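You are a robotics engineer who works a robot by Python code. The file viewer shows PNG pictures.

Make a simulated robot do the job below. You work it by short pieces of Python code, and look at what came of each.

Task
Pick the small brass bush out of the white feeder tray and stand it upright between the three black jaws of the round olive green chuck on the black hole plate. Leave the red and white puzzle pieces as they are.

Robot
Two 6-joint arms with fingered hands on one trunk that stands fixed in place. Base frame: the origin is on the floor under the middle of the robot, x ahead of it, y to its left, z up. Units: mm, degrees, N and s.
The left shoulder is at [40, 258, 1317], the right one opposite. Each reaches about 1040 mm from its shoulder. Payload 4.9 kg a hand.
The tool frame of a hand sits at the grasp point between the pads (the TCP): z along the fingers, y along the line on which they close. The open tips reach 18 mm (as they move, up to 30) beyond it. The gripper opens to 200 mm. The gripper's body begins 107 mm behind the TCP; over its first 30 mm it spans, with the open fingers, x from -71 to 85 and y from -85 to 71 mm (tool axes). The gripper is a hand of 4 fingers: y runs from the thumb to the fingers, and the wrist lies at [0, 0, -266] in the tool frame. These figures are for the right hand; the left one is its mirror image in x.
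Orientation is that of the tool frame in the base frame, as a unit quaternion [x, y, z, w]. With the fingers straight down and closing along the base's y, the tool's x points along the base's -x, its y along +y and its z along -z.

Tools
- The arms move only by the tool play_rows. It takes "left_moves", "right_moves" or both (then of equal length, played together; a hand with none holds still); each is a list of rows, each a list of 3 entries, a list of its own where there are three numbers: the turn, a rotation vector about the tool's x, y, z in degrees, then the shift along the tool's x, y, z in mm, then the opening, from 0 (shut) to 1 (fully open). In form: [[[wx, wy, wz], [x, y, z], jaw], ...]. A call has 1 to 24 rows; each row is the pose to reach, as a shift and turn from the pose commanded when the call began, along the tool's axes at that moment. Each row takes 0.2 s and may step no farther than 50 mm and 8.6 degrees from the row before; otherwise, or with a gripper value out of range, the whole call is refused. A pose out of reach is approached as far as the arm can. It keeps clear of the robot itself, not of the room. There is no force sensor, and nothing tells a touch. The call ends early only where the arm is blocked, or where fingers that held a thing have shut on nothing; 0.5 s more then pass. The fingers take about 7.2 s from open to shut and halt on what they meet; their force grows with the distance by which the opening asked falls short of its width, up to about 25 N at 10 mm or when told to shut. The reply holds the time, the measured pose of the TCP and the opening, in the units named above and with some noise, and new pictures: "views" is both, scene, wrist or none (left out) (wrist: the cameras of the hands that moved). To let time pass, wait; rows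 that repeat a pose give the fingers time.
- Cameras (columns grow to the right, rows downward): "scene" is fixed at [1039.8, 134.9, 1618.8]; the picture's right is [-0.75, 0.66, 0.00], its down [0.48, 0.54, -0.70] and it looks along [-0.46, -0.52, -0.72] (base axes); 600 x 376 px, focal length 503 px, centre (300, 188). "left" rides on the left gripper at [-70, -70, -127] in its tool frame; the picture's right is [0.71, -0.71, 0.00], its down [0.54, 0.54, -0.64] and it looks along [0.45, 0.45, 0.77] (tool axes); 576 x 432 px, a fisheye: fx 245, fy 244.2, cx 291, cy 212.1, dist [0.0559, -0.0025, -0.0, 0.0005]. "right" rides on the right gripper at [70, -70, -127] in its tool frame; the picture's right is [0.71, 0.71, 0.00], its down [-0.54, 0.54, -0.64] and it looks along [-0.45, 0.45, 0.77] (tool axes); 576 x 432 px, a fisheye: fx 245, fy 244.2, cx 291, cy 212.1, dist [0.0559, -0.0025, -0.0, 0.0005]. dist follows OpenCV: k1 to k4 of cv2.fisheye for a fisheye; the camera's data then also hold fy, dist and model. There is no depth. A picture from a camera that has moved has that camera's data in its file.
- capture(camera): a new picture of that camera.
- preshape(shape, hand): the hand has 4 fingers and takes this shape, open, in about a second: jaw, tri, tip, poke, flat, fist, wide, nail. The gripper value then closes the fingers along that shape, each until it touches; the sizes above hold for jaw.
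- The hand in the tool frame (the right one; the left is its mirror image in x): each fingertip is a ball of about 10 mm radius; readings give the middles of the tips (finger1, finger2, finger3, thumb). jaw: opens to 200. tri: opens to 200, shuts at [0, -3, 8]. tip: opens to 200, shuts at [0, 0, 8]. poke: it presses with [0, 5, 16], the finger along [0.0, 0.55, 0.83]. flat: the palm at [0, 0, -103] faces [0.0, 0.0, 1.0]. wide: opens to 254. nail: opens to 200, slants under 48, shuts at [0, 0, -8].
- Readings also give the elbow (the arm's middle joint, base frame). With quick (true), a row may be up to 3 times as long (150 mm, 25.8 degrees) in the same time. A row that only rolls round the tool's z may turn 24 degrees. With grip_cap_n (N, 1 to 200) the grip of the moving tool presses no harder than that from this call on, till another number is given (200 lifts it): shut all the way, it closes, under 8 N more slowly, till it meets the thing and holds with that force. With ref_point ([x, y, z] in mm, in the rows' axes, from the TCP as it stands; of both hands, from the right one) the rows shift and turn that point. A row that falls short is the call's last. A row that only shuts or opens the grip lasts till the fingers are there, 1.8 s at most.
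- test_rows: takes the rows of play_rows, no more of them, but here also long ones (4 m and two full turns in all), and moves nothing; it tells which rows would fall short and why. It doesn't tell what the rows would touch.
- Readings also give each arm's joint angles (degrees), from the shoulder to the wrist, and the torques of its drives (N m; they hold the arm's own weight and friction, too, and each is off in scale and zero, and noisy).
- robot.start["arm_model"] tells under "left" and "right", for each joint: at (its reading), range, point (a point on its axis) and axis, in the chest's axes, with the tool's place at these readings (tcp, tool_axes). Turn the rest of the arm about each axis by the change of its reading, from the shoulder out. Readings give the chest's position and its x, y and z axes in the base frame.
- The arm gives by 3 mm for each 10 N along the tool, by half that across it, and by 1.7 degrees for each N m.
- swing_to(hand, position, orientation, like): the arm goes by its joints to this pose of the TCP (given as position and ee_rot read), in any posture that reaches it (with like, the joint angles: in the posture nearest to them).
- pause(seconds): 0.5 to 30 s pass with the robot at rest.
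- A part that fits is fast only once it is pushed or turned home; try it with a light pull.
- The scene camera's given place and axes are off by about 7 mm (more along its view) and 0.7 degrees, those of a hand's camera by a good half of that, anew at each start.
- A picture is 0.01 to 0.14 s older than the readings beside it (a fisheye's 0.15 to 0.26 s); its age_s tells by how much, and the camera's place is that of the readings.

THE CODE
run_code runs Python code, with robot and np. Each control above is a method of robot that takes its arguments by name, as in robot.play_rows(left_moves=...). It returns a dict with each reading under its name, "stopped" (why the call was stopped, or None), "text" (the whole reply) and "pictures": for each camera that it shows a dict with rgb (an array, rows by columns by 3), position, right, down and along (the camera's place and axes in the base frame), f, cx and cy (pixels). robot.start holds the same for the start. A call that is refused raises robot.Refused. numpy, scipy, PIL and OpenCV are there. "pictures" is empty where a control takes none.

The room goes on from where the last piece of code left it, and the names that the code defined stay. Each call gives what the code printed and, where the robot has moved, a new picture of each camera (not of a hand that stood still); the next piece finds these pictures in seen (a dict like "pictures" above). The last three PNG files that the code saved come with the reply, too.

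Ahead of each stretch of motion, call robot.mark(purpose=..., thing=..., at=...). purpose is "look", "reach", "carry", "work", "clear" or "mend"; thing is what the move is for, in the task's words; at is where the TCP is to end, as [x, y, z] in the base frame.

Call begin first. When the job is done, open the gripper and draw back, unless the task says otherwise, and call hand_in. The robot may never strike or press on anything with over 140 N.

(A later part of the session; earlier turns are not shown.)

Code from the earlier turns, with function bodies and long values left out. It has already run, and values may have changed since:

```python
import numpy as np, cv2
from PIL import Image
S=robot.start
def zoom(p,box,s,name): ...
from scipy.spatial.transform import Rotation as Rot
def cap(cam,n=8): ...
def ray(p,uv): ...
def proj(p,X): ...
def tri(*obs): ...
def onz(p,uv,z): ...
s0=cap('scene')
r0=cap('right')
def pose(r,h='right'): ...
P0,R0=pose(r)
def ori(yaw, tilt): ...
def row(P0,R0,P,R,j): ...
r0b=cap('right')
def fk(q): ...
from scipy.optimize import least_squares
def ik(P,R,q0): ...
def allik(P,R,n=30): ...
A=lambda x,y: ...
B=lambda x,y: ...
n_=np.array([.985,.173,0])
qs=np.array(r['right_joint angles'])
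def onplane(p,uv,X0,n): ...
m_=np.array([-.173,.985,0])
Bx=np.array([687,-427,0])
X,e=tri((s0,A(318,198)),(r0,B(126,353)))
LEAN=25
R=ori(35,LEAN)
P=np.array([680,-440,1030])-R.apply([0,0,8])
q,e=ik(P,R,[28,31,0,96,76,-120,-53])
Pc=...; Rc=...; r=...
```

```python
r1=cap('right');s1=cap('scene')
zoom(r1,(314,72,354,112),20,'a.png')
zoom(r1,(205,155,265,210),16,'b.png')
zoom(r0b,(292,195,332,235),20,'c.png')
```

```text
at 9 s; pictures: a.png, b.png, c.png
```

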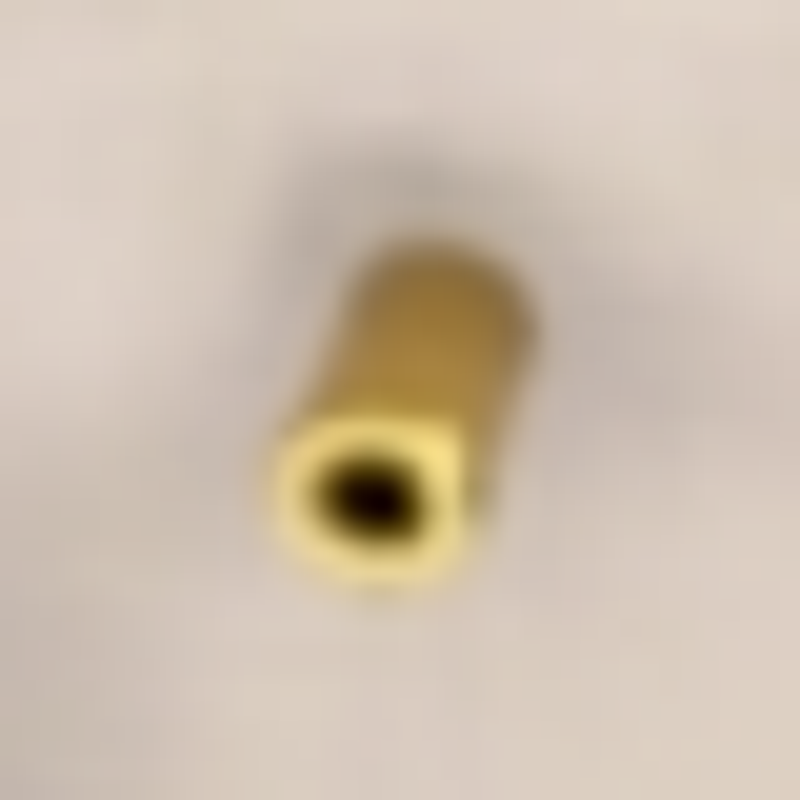

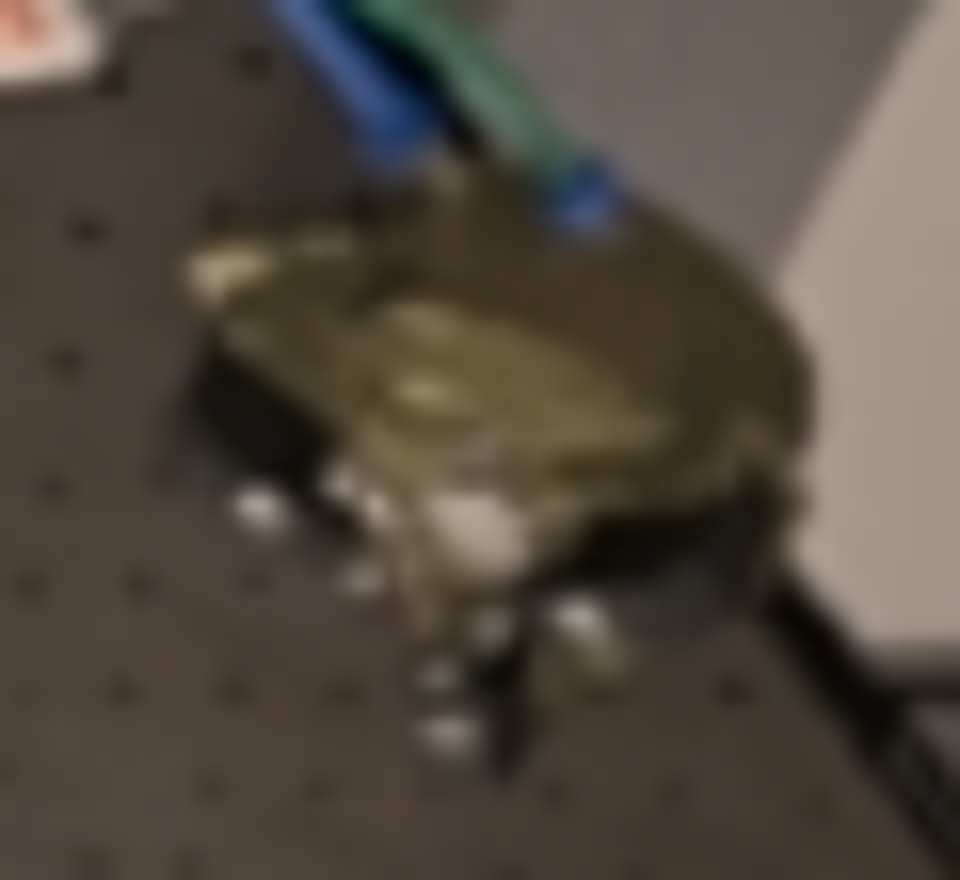

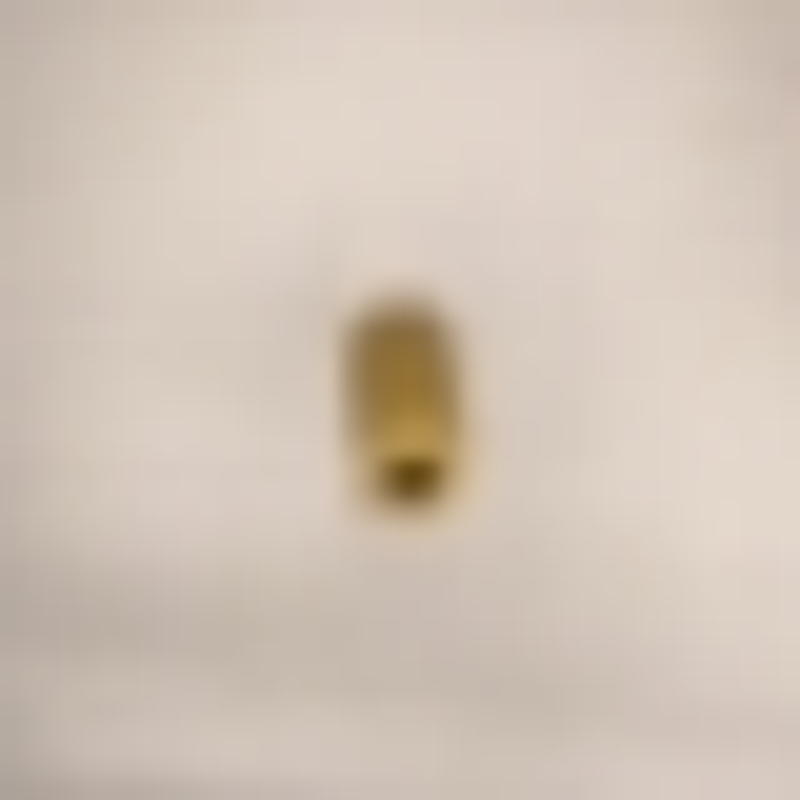

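```python
def Z(x0,y0,s): return lambda x,y:(x0+x/s-.5,y0+y/s-.5)
a=Z(314,72,20);b=Z(205,155,16);c=Z(292,195,20);sb=Z(225,200,14);sc=Z(170,310,14);rc0=Z(315,265,20)
top=[(r1,a(374,499)),(r0b,c(411,482)),(s0,sb(277,232))]
print(tri(*top),tri(*top[:2]))
bot=[(r1,a(443,318)),(r0b,c(402,340)),(s0,sb(287,333))]
print(tri(*bot),tri(*bot[:2]))
for n,u,v,w in [('j1',(305,373),(325,628),(260,508)),('j2',(678,255),(565,510),(577,618)),('j3',(572,598),(603,645),(450,731)),('disc',(537,472),(470,505),(478,532))]:
    print(n,tri((s0,sc(*u)),(r0,rc0(*v)),(r1,b(*w))))
for n,u,w in [('p1',(428,390),(361,577)),('p2',(590,338),(492,626)),('p3',(550,480),(439,674))]:
    print(n,tri((s0,sc(*u)),(r1,b(*w))))
def tcp(X,R): return np.array(X,float)-R.apply([0,0,8])
X0=np.array([680,-440,1030.]);X1=np.array([687,-427,915.])
rows=[]
for i in range(1,25):
    s=i/24;h=s*s*(3-2*s);sy=min(1,s/.85);hy=sy*sy*(3-2*sy)
    R=ori(35+60*hy,LEAN);P=tcp(X0+(X1-X0)*h,R)
    rows.append(row(Pc,Rc,P,R,1-.8*s))
    if i%4==0: print(i,(P+R.apply([146,0,-12])).round(0))
print(robot.test_rows(right_moves=rows)['text'])
```

```text
(array([ 686.1, -426.5,  868.8]), [2.6, 0.6, 2.0]) (array([ 682.2, -429.1,  874.9]), [0.4, 0.4])
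(array([ 686. , -426.6,  846.4]), [2.5, 0.2, 2.4]) (array([ 682.5, -428.4,  851.7]), [0.2, 0.2])
j1 (array([ 910.6, -263.3,  893.1]), [2.5, 0.6, 2.2])
j2 (array([ 871.3, -247.9,  893.3]), [2.0, 0.3, 1.7])
j3 (array([ 903. , -221.5,  892.9]), [2.8, 1.0, 2.9])
disc (array([ 895.3, -244.7,  878.2]), [1.8, 1.7, 3.1])
p1 (array([ 901.4, -252. ,  893.9]), [2.6, 2.6])
p2 (array([ 884.7, -245.4,  894.2]), [2.2, 2.2])
p3 (array([ 897.8, -234.1,  894.3]), [2.2, 2.2])
4 [ 574. -531.  978.]
8 [ 602. -553.  957.]
12 [ 642. -568.  929.]
16 [ 680. -571.  901.]
20 [ 699. -568.  880.]
24 [ 699. -567.  871.]
every row is in reach
right fingertips at the last pose, as now bent (base frame): [[699.0, -568.0, 872.0], [578.0, -437.0, 915.0], [676.0, -304.0, 996.0], [797.0, -417.0, 915.0]]
at 9 s; pictures: scene
```

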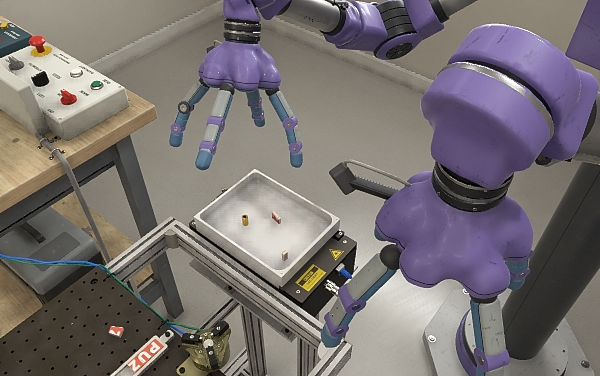

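```python
X1=np.array([685,-428,915.])
rows=[]
for i in range(1,25):
    s=i/24;h=s*s*(3-2*s);sy=min(1,s/.85);hy=sy*sy*(3-2*sy)
    R=ori(35+60*hy,LEAN);P=tcp(X0+(X1-X0)*h,R)
    rows.append(row(Pc,Rc,P,R,max(.17,1-.83*s*1.2)))
robot.mark(purpose="reach",thing="small brass bush",at=[685,-431,875])
r=robot.play_rows(right_moves=rows,views="none");Pc,Rc=P,R
def show(r):
    print(r['stopped'],r['clock'])
    for k in ['position','ee_rot','finger_gap','fingertips','joint angles','joint torques']: print(k,r['right_'+k])
show(r);print(Pc)
```

```text
None 14.4
position [684.6, -432.3, 922.3]
ee_rot [0.72, -0.659, -0.158, -0.147]
finger_gap 33.2
fingertips [[142.9, -0.6, -9.2], [-0.2, 26.0, 8.2], [-145.2, 0.2, -13.5], [0.2, -27.2, 8.3]]
joint angles [49.4, 25.5, 0.0, 48.5, 94.1, -138.9, -142.6]
joint torques [40.51, 11.42, 0.06, 9.85, 0.71, 0.28, -0.07]
[ 685.29466887 -431.36808057  922.2504623 ]
at 14 s; pictures: scene, right
```

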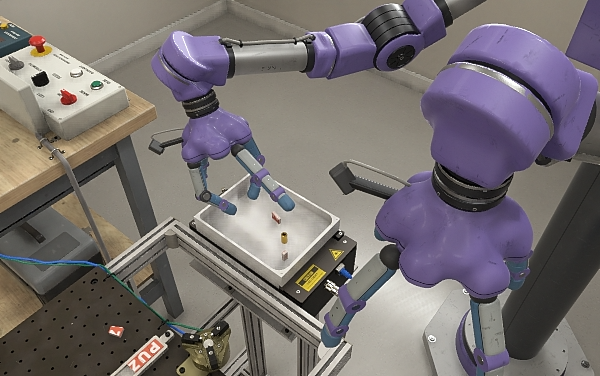

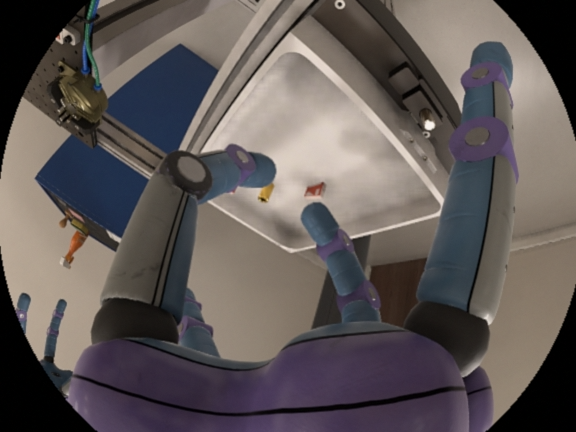

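```python
r2=cap('right');s2=cap('scene')
zoom(r2,(240,150,340,230),10,'a.png')
zoom(s2,(245,200,315,270),14,'b.png')
zoom(r2,(40,50,130,155),9,'c.png')
print(robot.capture(camera='scene')['clock'])
```

```text
Traceback (most recent call last):
  File "code14", line 6, in <module>
    print(robot.capture(camera='scene')['clock'])
          ~~~~~~~~~~~~~~~~~~~~~~~~~~~~~^^^^^^^^^
KeyError: 'clock'
at 14 s; pictures: a.png, b.png, c.png
```

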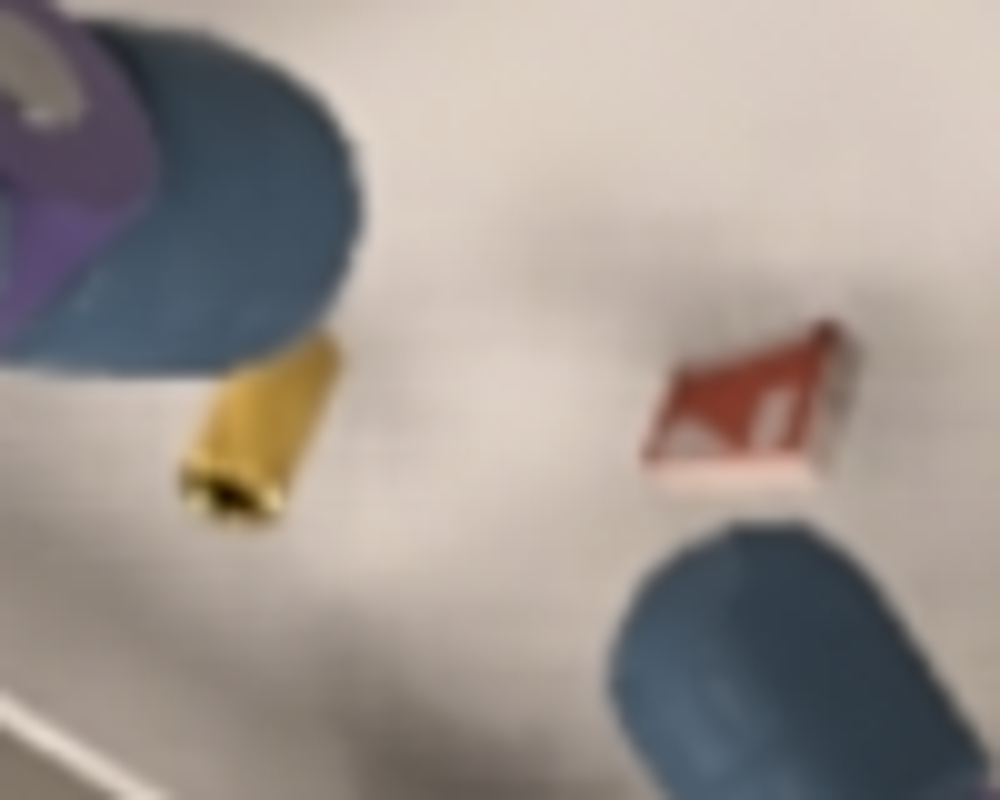

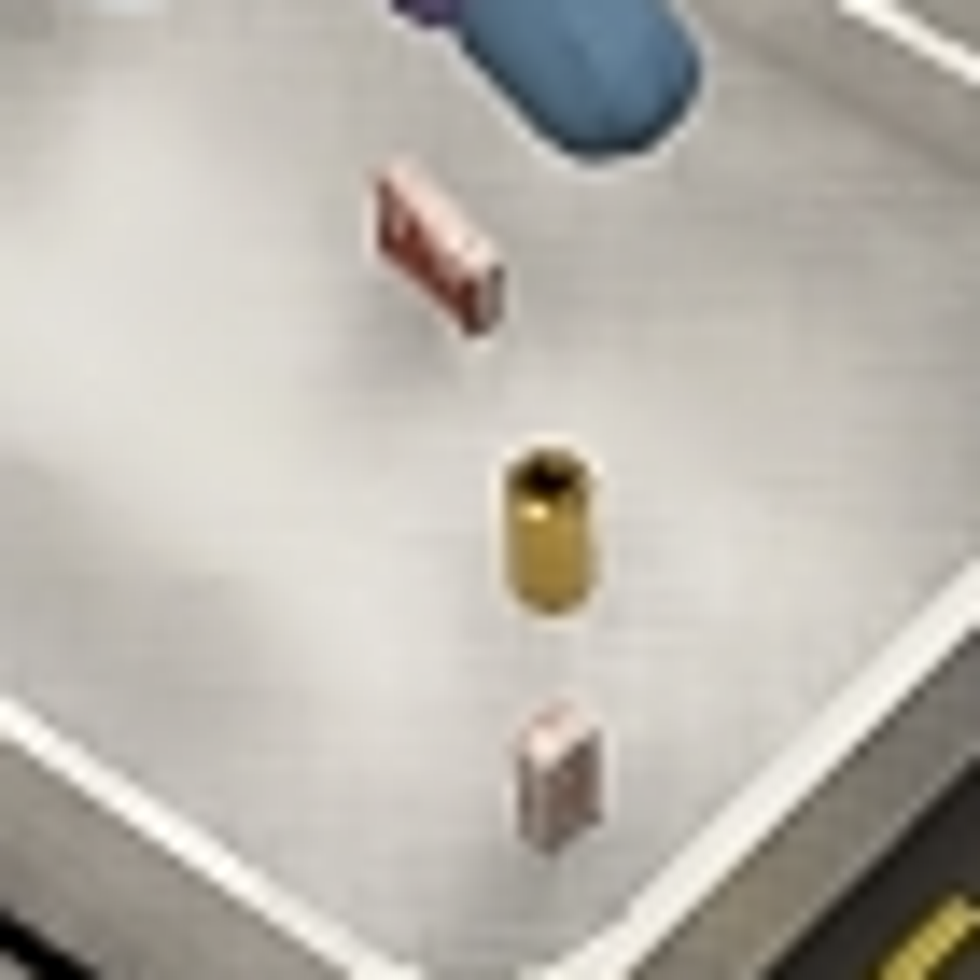

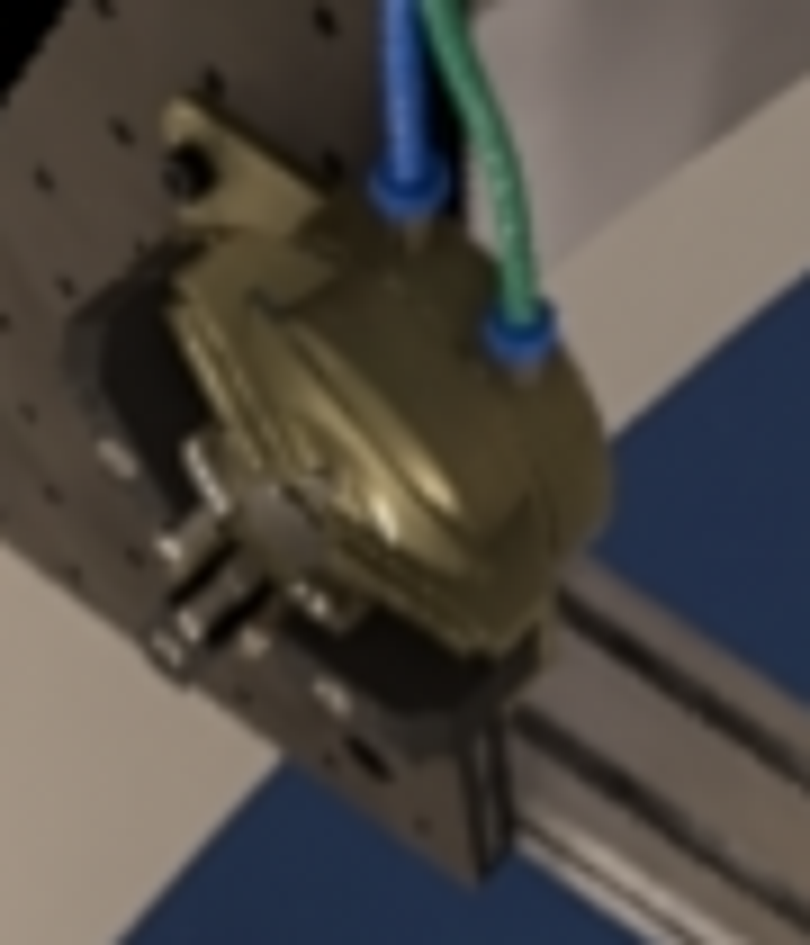

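```python
a2=Z(240,150,10);sb2=Z(245,200,14);c2=Z(40,50,9)
print(tri((r2,a2(231,496)),(s2,sb2(547,479))),onz(s2,sb2(547,479),868.8))
LM={'c1':[594.1,-514.4,877],'c2':[765.9,-486.9,875.4],'c3':[727.2,-265.2,874.5],'c4':[555.4,-293.9,874.4],'fs':[761,-507,833.5],'knob':[673.4,-521.2,862.9],'fs2':onz(r0,B(153,186),834),'piece':[992.2,-381.5,848.9]}
views={'s0':s0,'r0':r0,'r1':r1,'r2':r2}
from PIL import ImageDraw
def sheet(names,fn,h=12,s=12):
    W=2*h*s;im=Image.new('RGB',(W*len(views),W*len(names)));org={}
    for i,n in enumerate(names):
        for j,(k,p) in enumerate(views.items()):
            u,v=proj(p,LM[n])[0].round().astype(int)
            im.paste(Image.fromarray(p['rgb']).crop((u-h,v-h,u+h,v+h)).resize((W,W),Image.BICUBIC),(j*W,i*W))
            org[n,k]=Z(u-h-j*2*h,v-h-i*2*h,s)
    im.save(fn);return org
o1=sheet(['c1','c2','c3','c4'],'a.png');o2=sheet(['fs','knob','fs2','piece'],'b.png')
```

```text
(array([ 657.7, -341.2,  870.7]), [2.1, 2.1]) [ 658.97558959 -341.50831714  868.8       ]
at 14 s; pictures: a.png, b.png
```

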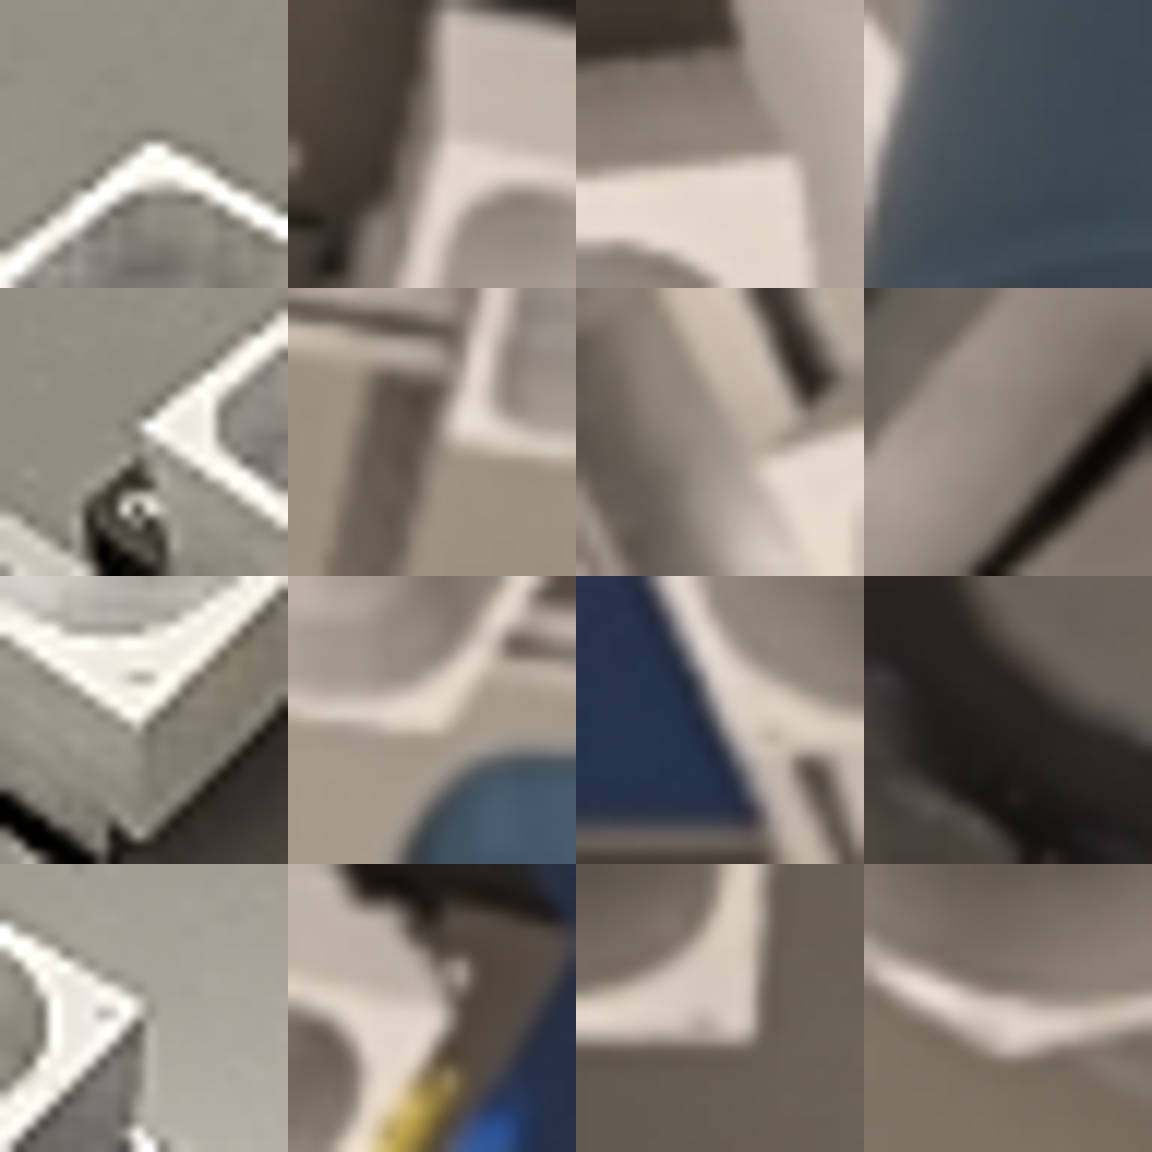

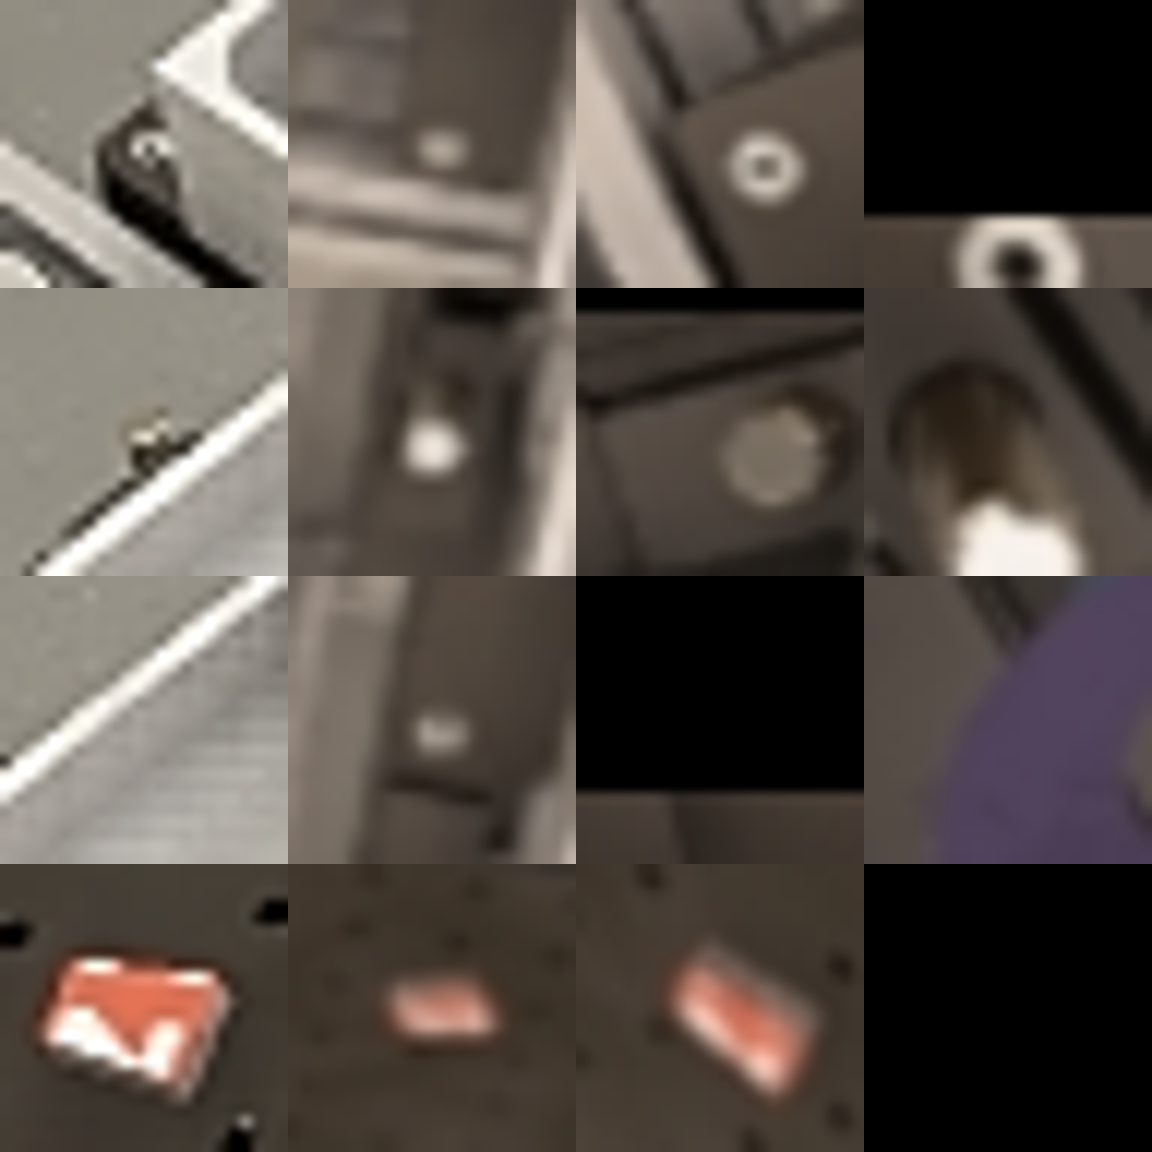

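```python
OB=[]
def add(n,k,uv,sg=.4): OB.append((n,k,np.array(uv,float),sg))
oo={**o1,**o2}
for n,k,x,y in [('c1','s0',155,141),('c1','r0',436,140),('c1','r1',797,156),('c2','s0',140,427),('c2','r0',445,443),('c2','r1',753,461),('c3','s0',139,726),('c3','r0',445,735),('c4','s0',145,1007),('c4','r0',453,1014),('c4','r1',755,1043),('c4','r2',1005,1058),('fs','s0',150,148),('fs','r0',441,149),('fs','r1',765,167),('fs','r2',1018,264),('knob','r0',433,446),('knob','r1',771,458),('piece','s0',134,1020),('piece','r0',443,1011),('piece','r1',739,1025)]:
    add(n,k,oo[n,k](x,y))
add('ob','r1',a(374,499));add('ob','r0',c(411,482));add('ob','s0',sb(277,232))
add('nb','r2',a2(231,496));add('nb','s0',sb2(547,479))
for n,u,v,w,x in [('j1',(305,373),(325,628),(260,508),(117,457)),('j2',(678,255),(565,510),(577,618),(331,693)),('j3',(572,598),(603,645),(450,731),(169,648))]:
    add(n,'s0',sc(*u));add(n,'r0',rc0(*v));add(n,'r1',b(*w));add(n,'r2',c2(*x))
for n,u,w,x in [('p1',(428,390),(361,577),(167,547)),('p2',(590,338),(492,626),(255,640)),('p3',(550,480),(439,674),(190,627)),('disc',(537,472),(478,532),(280,527))]:
    add(n,'s0',sc(*u),.6);add(n,'r1',b(*w),.6);add(n,'r2',c2(*x),.8)
def corr(p,d):
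    Rm=np.stack([p['right'],p['down'],p['along']],1);q=dict(p)
    q['position']=p['position']+Rm@d[:3];Rn=Rm@Rot.from_rotvec(d[3:6],degrees=True).as_matrix()
    q['right'],q['down'],q['along']=Rn.T;return q
def ba(verbose=True):
    global DS,DW,PT
    names=sorted({o[0] for o in OB});wk=[k for k in views if k[0]=='r']
    X=np.array([tri(*[(views[k],uv) for m,k,uv,sg in OB if m==n])[0] for n in names])
    n0=12+6*len(wk)
    def f(x):
        V={k:(corr(p,x[:6]) if k[0]=='s' else corr(p,x[6:12]+x[12+6*wk.index(k):18+6*wk.index(k)])) for k,p in views.items()}
        pts=dict(zip(names,x[n0:].reshape(-1,3)))
        res=[(proj(V[k],pts[n])[0]-uv)/sg for n,k,uv,sg in OB]
        lev=[(pts[i][2]-pts[j][2])/.3 for i,j in [('c1','c2'),('c2','c3'),('c3','c4'),('j1','j2'),('j2','j3'),('p1','p2'),('p2','p3'),('ob','nb')]]
        return np.r_[np.concatenate(res),x[:6]/[4,4,7,.45,.45,.45],x[6:12]/[2.5,2.5,4,.3,.3,.3],x[12:n0]/np.tile([.4,.4,.4,.06,.06,.06],len(wk)),lev]
    s=least_squares(f,np.r_[np.zeros(n0),X.ravel()])
    DS,DW=s.x[:6],s.x[6:12];PT=dict(zip(names,s.x[n0:].reshape(-1,3)))
    sd=np.sqrt(np.diag(np.linalg.inv(s.jac.T@s.jac)))
    print('DS',DS.round(2),'DW',DW.round(2),sd[6:12].round(2),'rms',np.sqrt(np.mean(s.fun**2)))
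    for n,e in zip(names,sd[n0:].reshape(-1,3)): print(n,PT[n].round(1),e.round(1))
    for o,e in zip(OB,s.fun[:2*len(OB)].reshape(-1,2)):
        if np.abs(e).max()>2: print('  out',o[:2],e.round(1))
ba()
```

```text
DS [ 1.93  1.18  7.49  0.18  0.09 -0.26] DW [ 0.72 -2.92  1.22 -0.25  0.12  0.03] [1.11 1.77 1.51 0.12 0.15 0.17] rms 0.39842517732296023
c1 [ 589.6 -514.3  877.2] [0.8 0.8 2.6]
c2 [ 761.6 -485.2  877.2] [1.  0.9 2.6]
c3 [ 724.3 -264.3  877.1] [1.1 1.2 2.6]
c4 [ 552.  -293.2  877.1] [0.7 1.1 2.5]
disc [ 890.9 -244.   879.4] [1.5 1.6 2.7]
fs [ 755.8 -504.9  835.7] [0.9 0.8 2.8]
j1 [ 906.  -263.1  894. ] [1.5 1.4 2.6]
j2 [ 867.2 -248.1  894. ] [1.3 1.3 2.6]
j3 [ 899.  -221.5  894. ] [1.5 1.5 2.6]
knob [ 669.8 -519.8  866. ] [1.  0.9 3.5]
nb [ 654.5 -341.1  868.8] [0.8 1.1 2.6]
ob [ 683.6 -425.8  868.9] [0.7 0.8 2.6]
p1 [ 896.9 -252.1  894.4] [1.5 1.5 2.6]
p2 [ 880.5 -245.9  894.4] [1.5 1.5 2.6]
p3 [ 893.4 -234.5  894.4] [1.5 1.6 2.6]
piece [ 986.8 -379.   849.7] [1.8 1.4 2.9]
at 14 s; pictures: none, as the robot has not moved
```

```python
def overlay(p,box,s,name,pts=[],balls=[],cyls=[]):
    im=Image.fromarray(p['rgb']).crop(box);im=im.resize((im.width*s,im.height*s),Image.BICUBIC);d=ImageDraw.Draw(im)
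    T=lambda X:[tuple(x) for x in ((proj(p,X)+.5-np.array(box[:2]))*s)]
    th=np.linspace(0,2*np.pi,49)[:,None]
    for X in pts:
        (u,v),=T(X);d.line([u-5,v,u+5,v],fill='red');d.line([u,v-5,u,v+5],fill='red')
    for X,rad in balls:
        w=X-p['position'];w/=np.linalg.norm(w);e1=np.cross(w,[0,0,1]);e1/=np.linalg.norm(e1);e2=np.cross(w,e1)
        d.line(T(X+rad*(np.cos(th)*e1+np.sin(th)*e2)),fill='yellow')
    for X,rad,h in cyls:
        for dz in (0,-h): d.line(T(np.array(X)+[0,0,dz]+rad*(np.cos(th)*[1,0,0]+np.sin(th)*[0,1,0])),fill='lime')
    im.save(name)
Pm,Rm=pose(r);tips=[Pm+Rm.apply(t) for t in r['right_fingertips']]
overlay(corr(r2,DW),(220,135,350,250),8,'a.png',balls=[(t,10) for t in tips],cyls=[(PT['nb'],6,22)])
overlay(corr(s2,DS),(190,160,310,255),9,'b.png',balls=[(t,10) for t in tips],cyls=[(PT['nb'],6,22)])
n_=np.array([.986,.167,0]);m_=np.array([-.167,.986,0]);NB=PT['nb'].copy()
FING=np.array([[146,0,-11],[133,0,-20],[120,0,-31],[110,0,-43],[99,0,-56],[85,0,-74],[70,0,-94]])
def clear(P,R):
    X=P+R.apply(FING)-NB*[1,1,0];u=np.stack([X@n_,X@m_,X[:,2]],1)
    out=[]
    for lo,hi in [([-93,-160,700],[82,64,877]),([-93,-188,700],[82,110,836]),([-60,-188,700],[20,-160,867]),([82,-230,700],[120,230,833]),([-93,64,700],[-70,80,850])]:
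        out.append(np.linalg.norm(u-np.clip(u,lo,hi),axis=1).min()-12)
    return round(min(out))
X0=np.array([685,-428,915.]);X1=np.array([654.5,-341,895.])
rows=[];N=16
for i in range(1,N+1):
    s=i/N;h=s*s*(3-2*s);sy=min(1,s/.85);hy=sy*sy*(3-2*sy)
    R=ori(95-83*hy,LEAN);P=tcp(X0+(X1-X0)*h+[0,0,45*np.sin(np.pi*s)**1.3],R)
    rows.append(row(Pc,Rc,P,R,.17));print(i,(P+R.apply([146,0,-12])).round(0),clear(P,R))
print(robot.test_rows(right_moves=rows)['text'])
```

```text
1 [ 694. -567.  877.] 28
2 [ 684. -565.  883.] 28
3 [ 669. -560.  891.] 26
4 [ 650. -552.  897.] 23
5 [ 629. -540.  902.] 22
6 [ 607. -523.  906.] 18
7 [ 585. -503.  907.] 17
8 [ 566. -480.  906.] 21
9 [ 550. -455.  903.] 26
10 [ 538. -431.  898.] 30
11 [ 529. -409.  891.] 31
12 [ 523. -391.  883.] 29
13 [ 520. -379.  874.] 27
14 [ 518. -374.  865.] 23
15 [ 517. -371.  857.] 21
16 [ 517. -370.  851.] 20
every row is in reach
right fingertips at the last pose, as now bent (base frame): [[520.0, -370.0, 851.0], [649.0, -316.0, 895.0], [775.0, -315.0, 976.0], [660.0, -367.0, 895.0]]
at 14 s; pictures: scene, a.png, b.png
```

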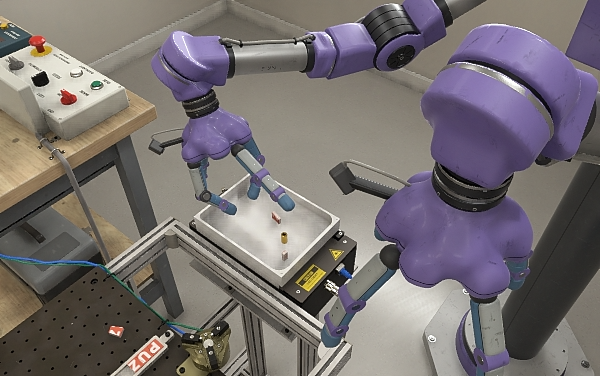

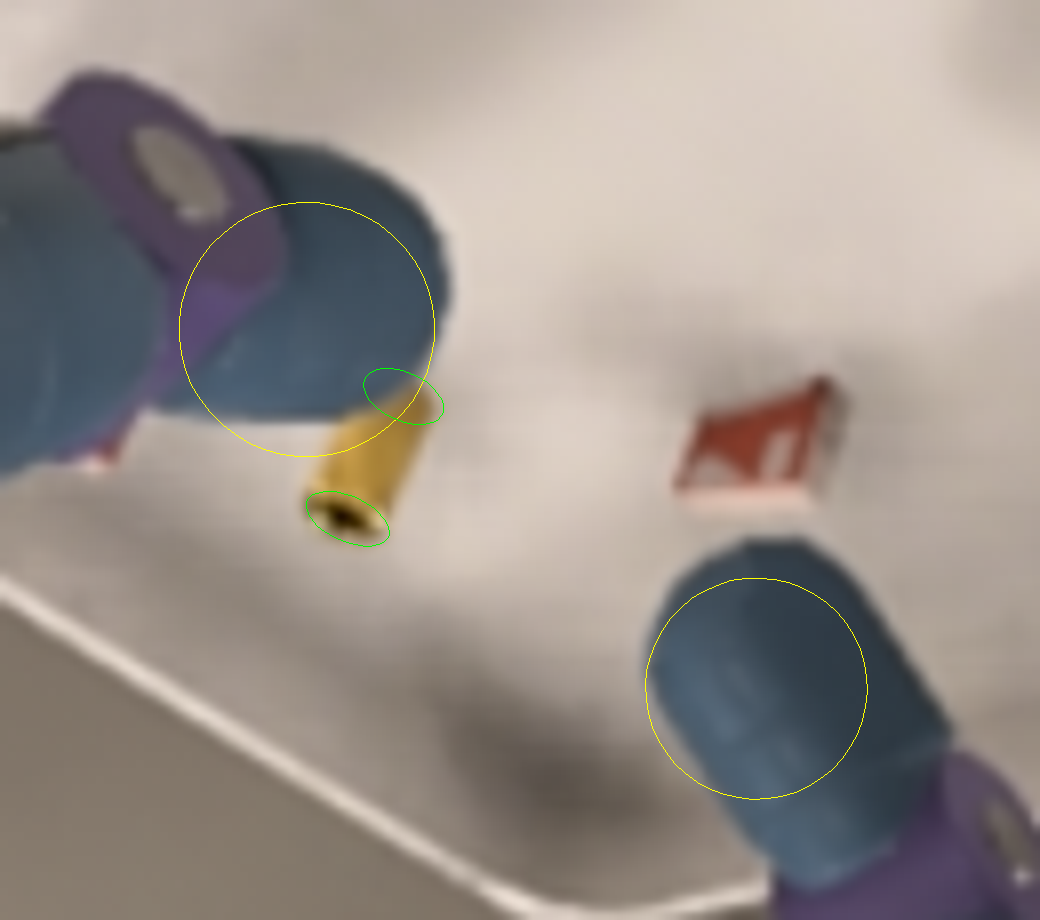

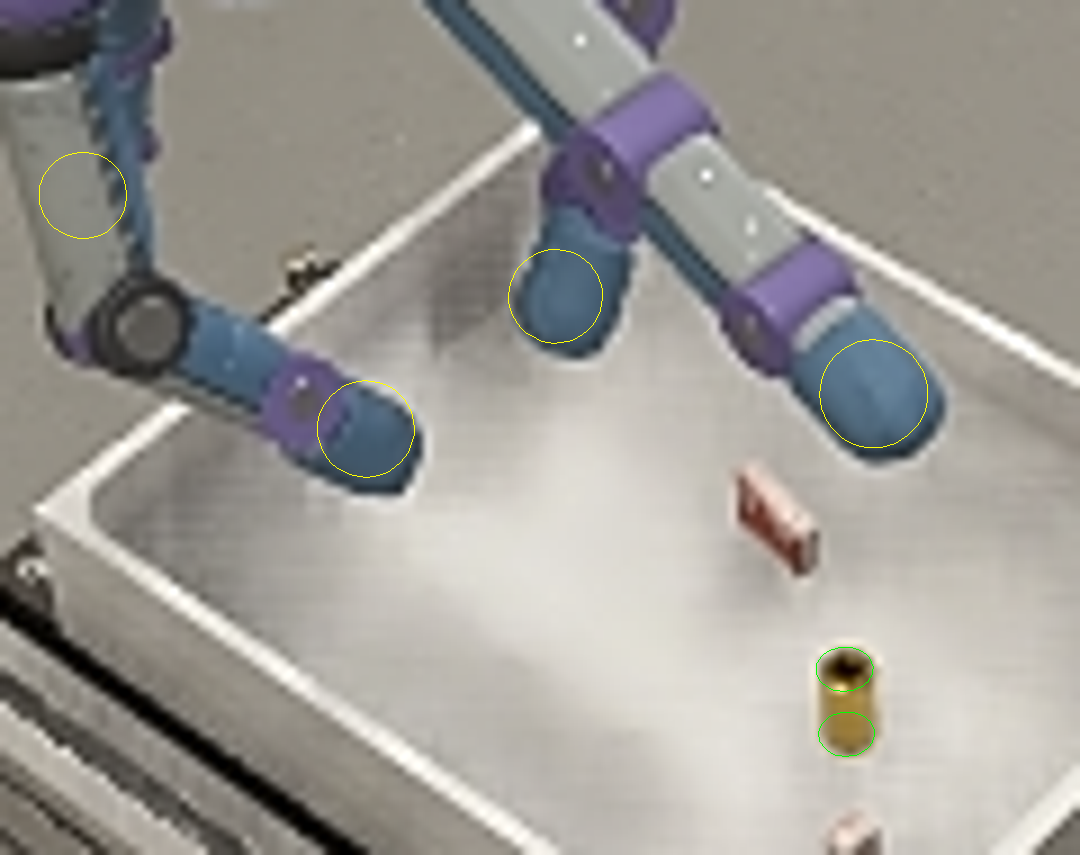

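```python
zoom(r2,(140,125,400,330),5,'a.png')
tool=lambda X:Rm.inv().apply(X-Pm)
ex=Rm.apply([1,0,0])
for nm,p in [('raw',r2),('corr',corr(r2,DW))]:
  for w in (10,12):
    print(nm,w,'DIP',tool(onplane(p,Z(220,135,8)(178,175),Pm+w*ex,ex)).round(1),'PIP',tool(onplane(p,(187,173),Pm+w*ex,ex)).round(1))
p=corr(s2,DS);zz=Z(190,160,9)
for w in (10,12):
    print('scene',w,'DIP',tool(onplane(p,zz(302,401),Pm-w*ex,ex)).round(1),'PIP',tool(onplane(p,zz(147,325),Pm-w*ex,ex)).round(1))
overlay(r2,(440,20,550,180),6,'b.png',balls=[(t,10) for t in tips])
overlay(r0,(100,50,480,300),3,'c.png',balls=[(P0+R0.apply(t),10) for t in S['right_fingertips']])
```

```text
raw 10 DIP [ 10.  -46.2  -8.9] PIP [ 10.  -65.3 -48. ]
raw 12 DIP [ 12.  -46.9 -12.8] PIP [ 12.  -65.5 -50.5]
corr 10 DIP [ 10.  -45.6  -3.7] PIP [ 10.  -65.3 -43.4]
corr 12 DIP [ 12.  -46.4  -7.5] PIP [ 12.  -65.5 -46. ]
scene 10 DIP [-10.  -42.7 -10.7] PIP [-10.  -66.6 -43.9]
scene 12 DIP [-12.  -43.7 -11.7] PIP [-12.  -67.4 -44.9]
at 14 s; pictures: a.png, b.png, c.png
```

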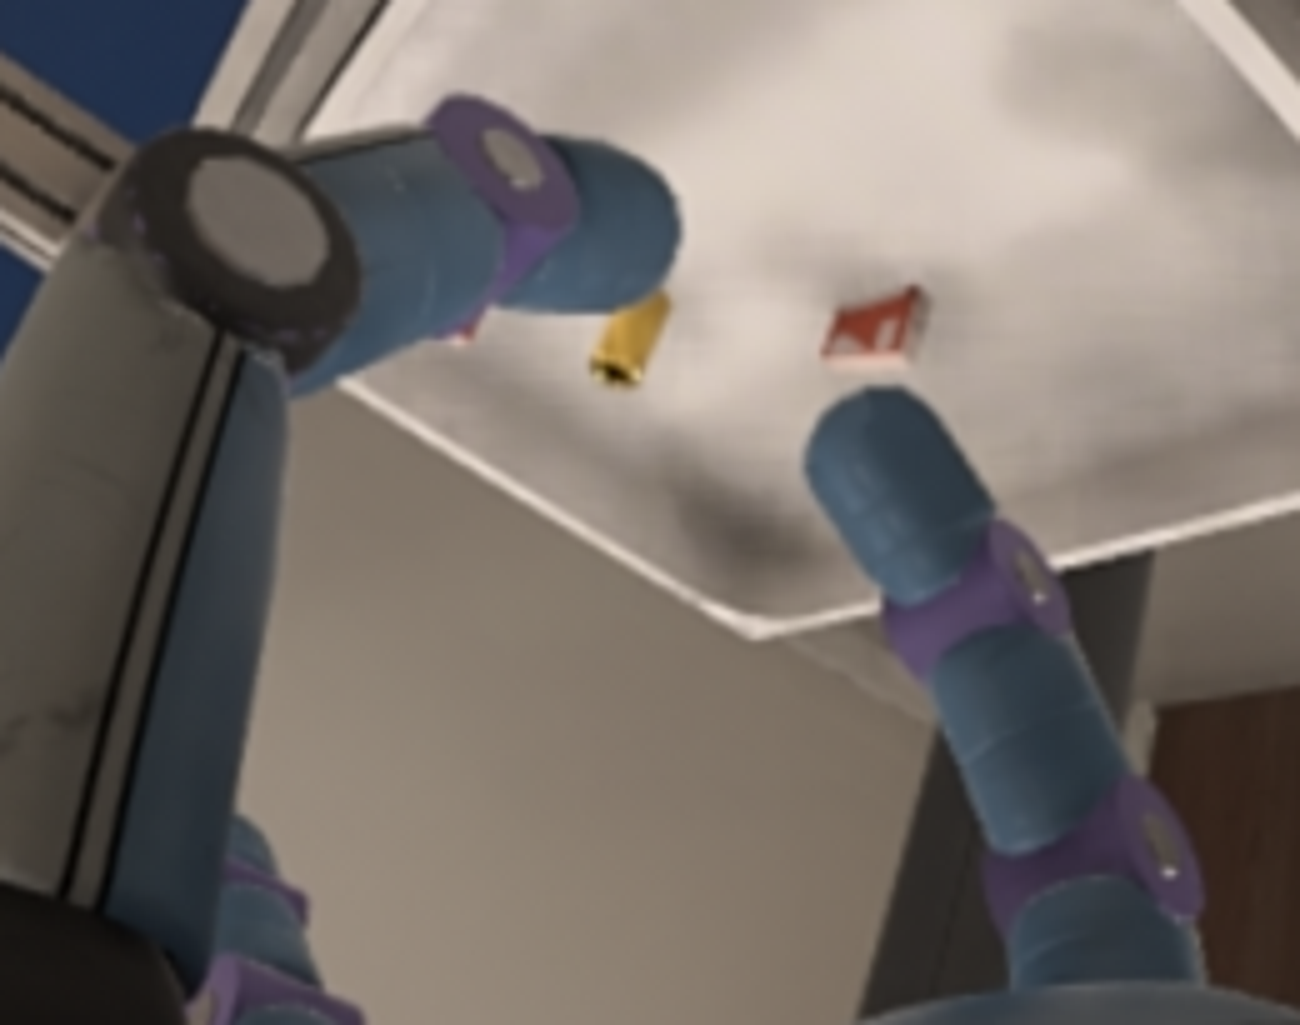

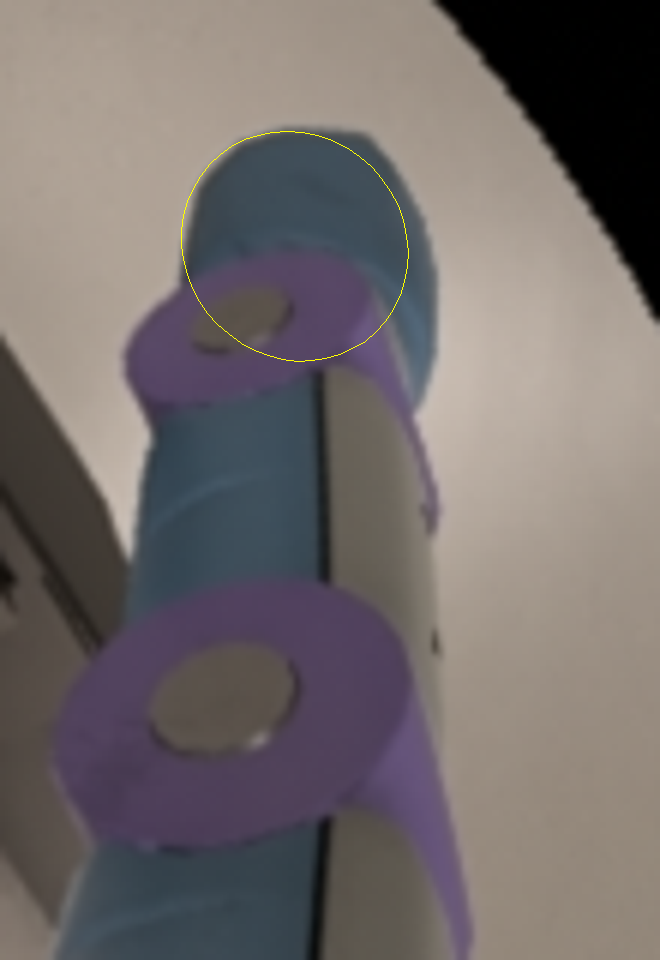

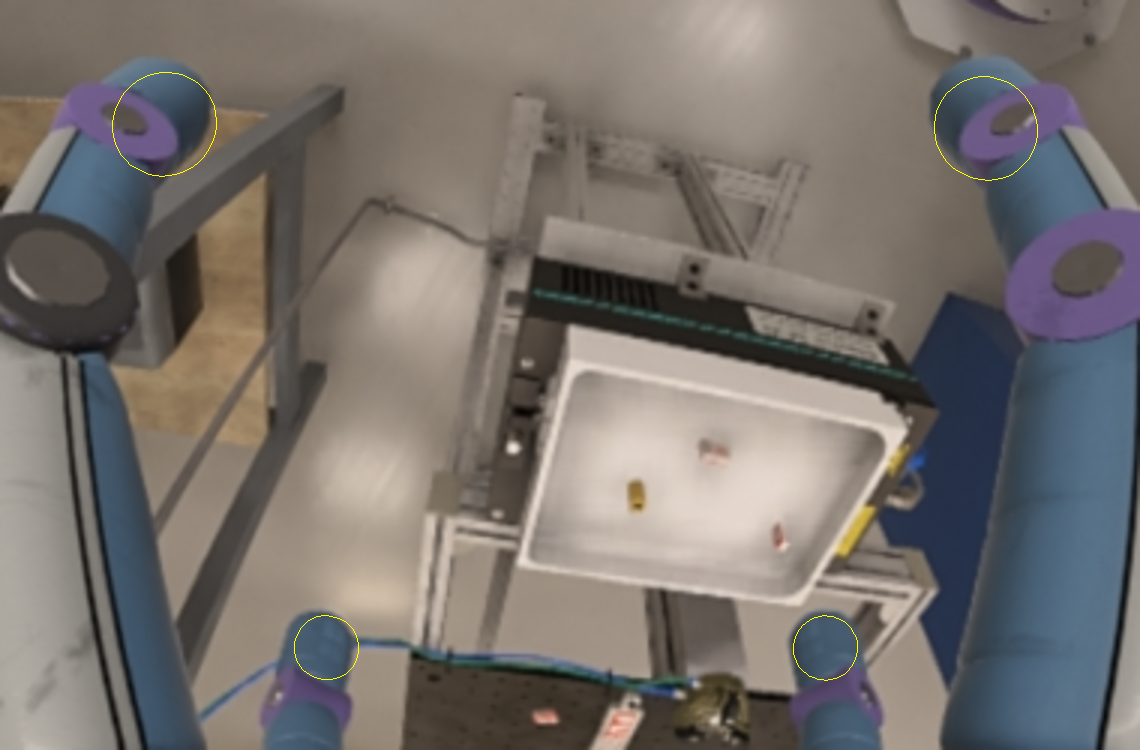

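```python
tips2=tips;Pm2,Rm2=Pm,Rm
X1=np.array([654.5,-341,897.])
rows=[]
for i in range(1,N+1):
    s=i/N;h=s*s*(3-2*s);sy=min(1,s/.85);hy=sy*sy*(3-2*sy)
    R=ori(95-83*hy,LEAN);P=tcp(X0+(X1-X0)*h+[0,0,47*np.sin(np.pi*s)**1.3],R)
    rows.append(row(Pc,Rc,P,R,.17-.04*min(1,s*4)))
robot.mark(purpose="reach",thing="small brass bush",at=[651,-342,876])
r=robot.play_rows(right_moves=rows,views="none");Pc,Rc=P,R
show(r);print(Pc)
r3=cap('right');s3=cap('scene')
Pm,Rm=pose(r);tips=[Pm+Rm.apply(t) for t in r['right_fingertips']]
overlay(corr(r3,DW),(240,130,350,240),9,'a.png',balls=[(t,10) for t in tips],cyls=[(PT['nb'],6,22)])
overlay(corr(s3,DS),(245,180,335,270),11,'b.png',balls=[(t,10) for t in tips],cyls=[(PT['nb'],6,22)])
```

```text
Traceback (most recent call last):
  File "code19", line 10, in <module>
    r=robot.play_rows(right_moves=rows,views="none");Pc,Rc=P,R
Refused: row 6 steps farther than a row can; nothing moved
at 14 s; pictures: scene
```

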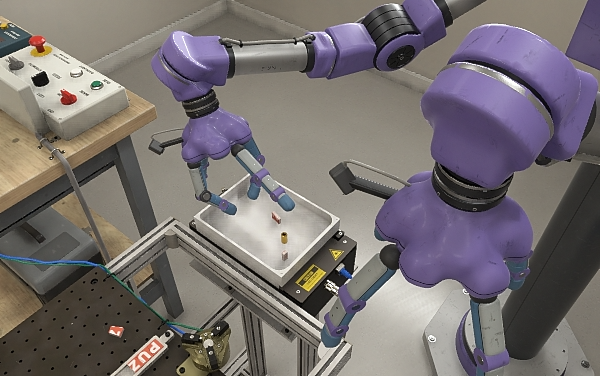

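```python
rows=[];N=19
for i in range(1,N+1):
    s=i/N;h=s*s*(3-2*s);sy=min(1,s/.85);hy=sy*sy*(3-2*sy)
    R=ori(95-83*hy,LEAN);P=tcp(X0+(X1-X0)*h+[0,0,47*abs(np.sin(np.pi*s))**1.3],R)
    rows.append(row(Pc,Rc,P,R,.17-.04*min(1,s*4)))
r=robot.play_rows(right_moves=rows,views="none");Pc,Rc=P,R
show(r);print(Pc)
r3=cap('right');s3=cap('scene')
Pm,Rm=pose(r);tips=[Pm+Rm.apply(t) for t in r['right_fingertips']]
overlay(corr(r3,DW),(240,130,350,240),9,'a.png',balls=[(t,10) for t in tips],cyls=[(PT['nb'],6,22)])
overlay(corr(s3,DS),(245,180,335,270),11,'b.png',balls=[(t,10) for t in tips],cyls=[(PT['nb'],6,22)])
```

```text
None 18.5
position [652.8, -341.1, 903.7]
ee_rot [-0.101, 0.971, 0.022, 0.215]
finger_gap 26.4
fingertips [[145.9, 0.4, -14.2], [-0.9, 22.7, 7.2], [-145.0, 0.5, -12.0], [-0.1, -22.7, 8.0]]
joint angles [17.0, 18.9, 0.0, 101.1, 61.0, -113.3, -59.7]
joint torques [28.76, 9.38, -0.06, 9.88, -0.04, 0.49, -0.13]
[ 651.19293569 -341.70293822  904.2504623 ]
at 19 s; pictures: scene, right, a.png, b.png
```

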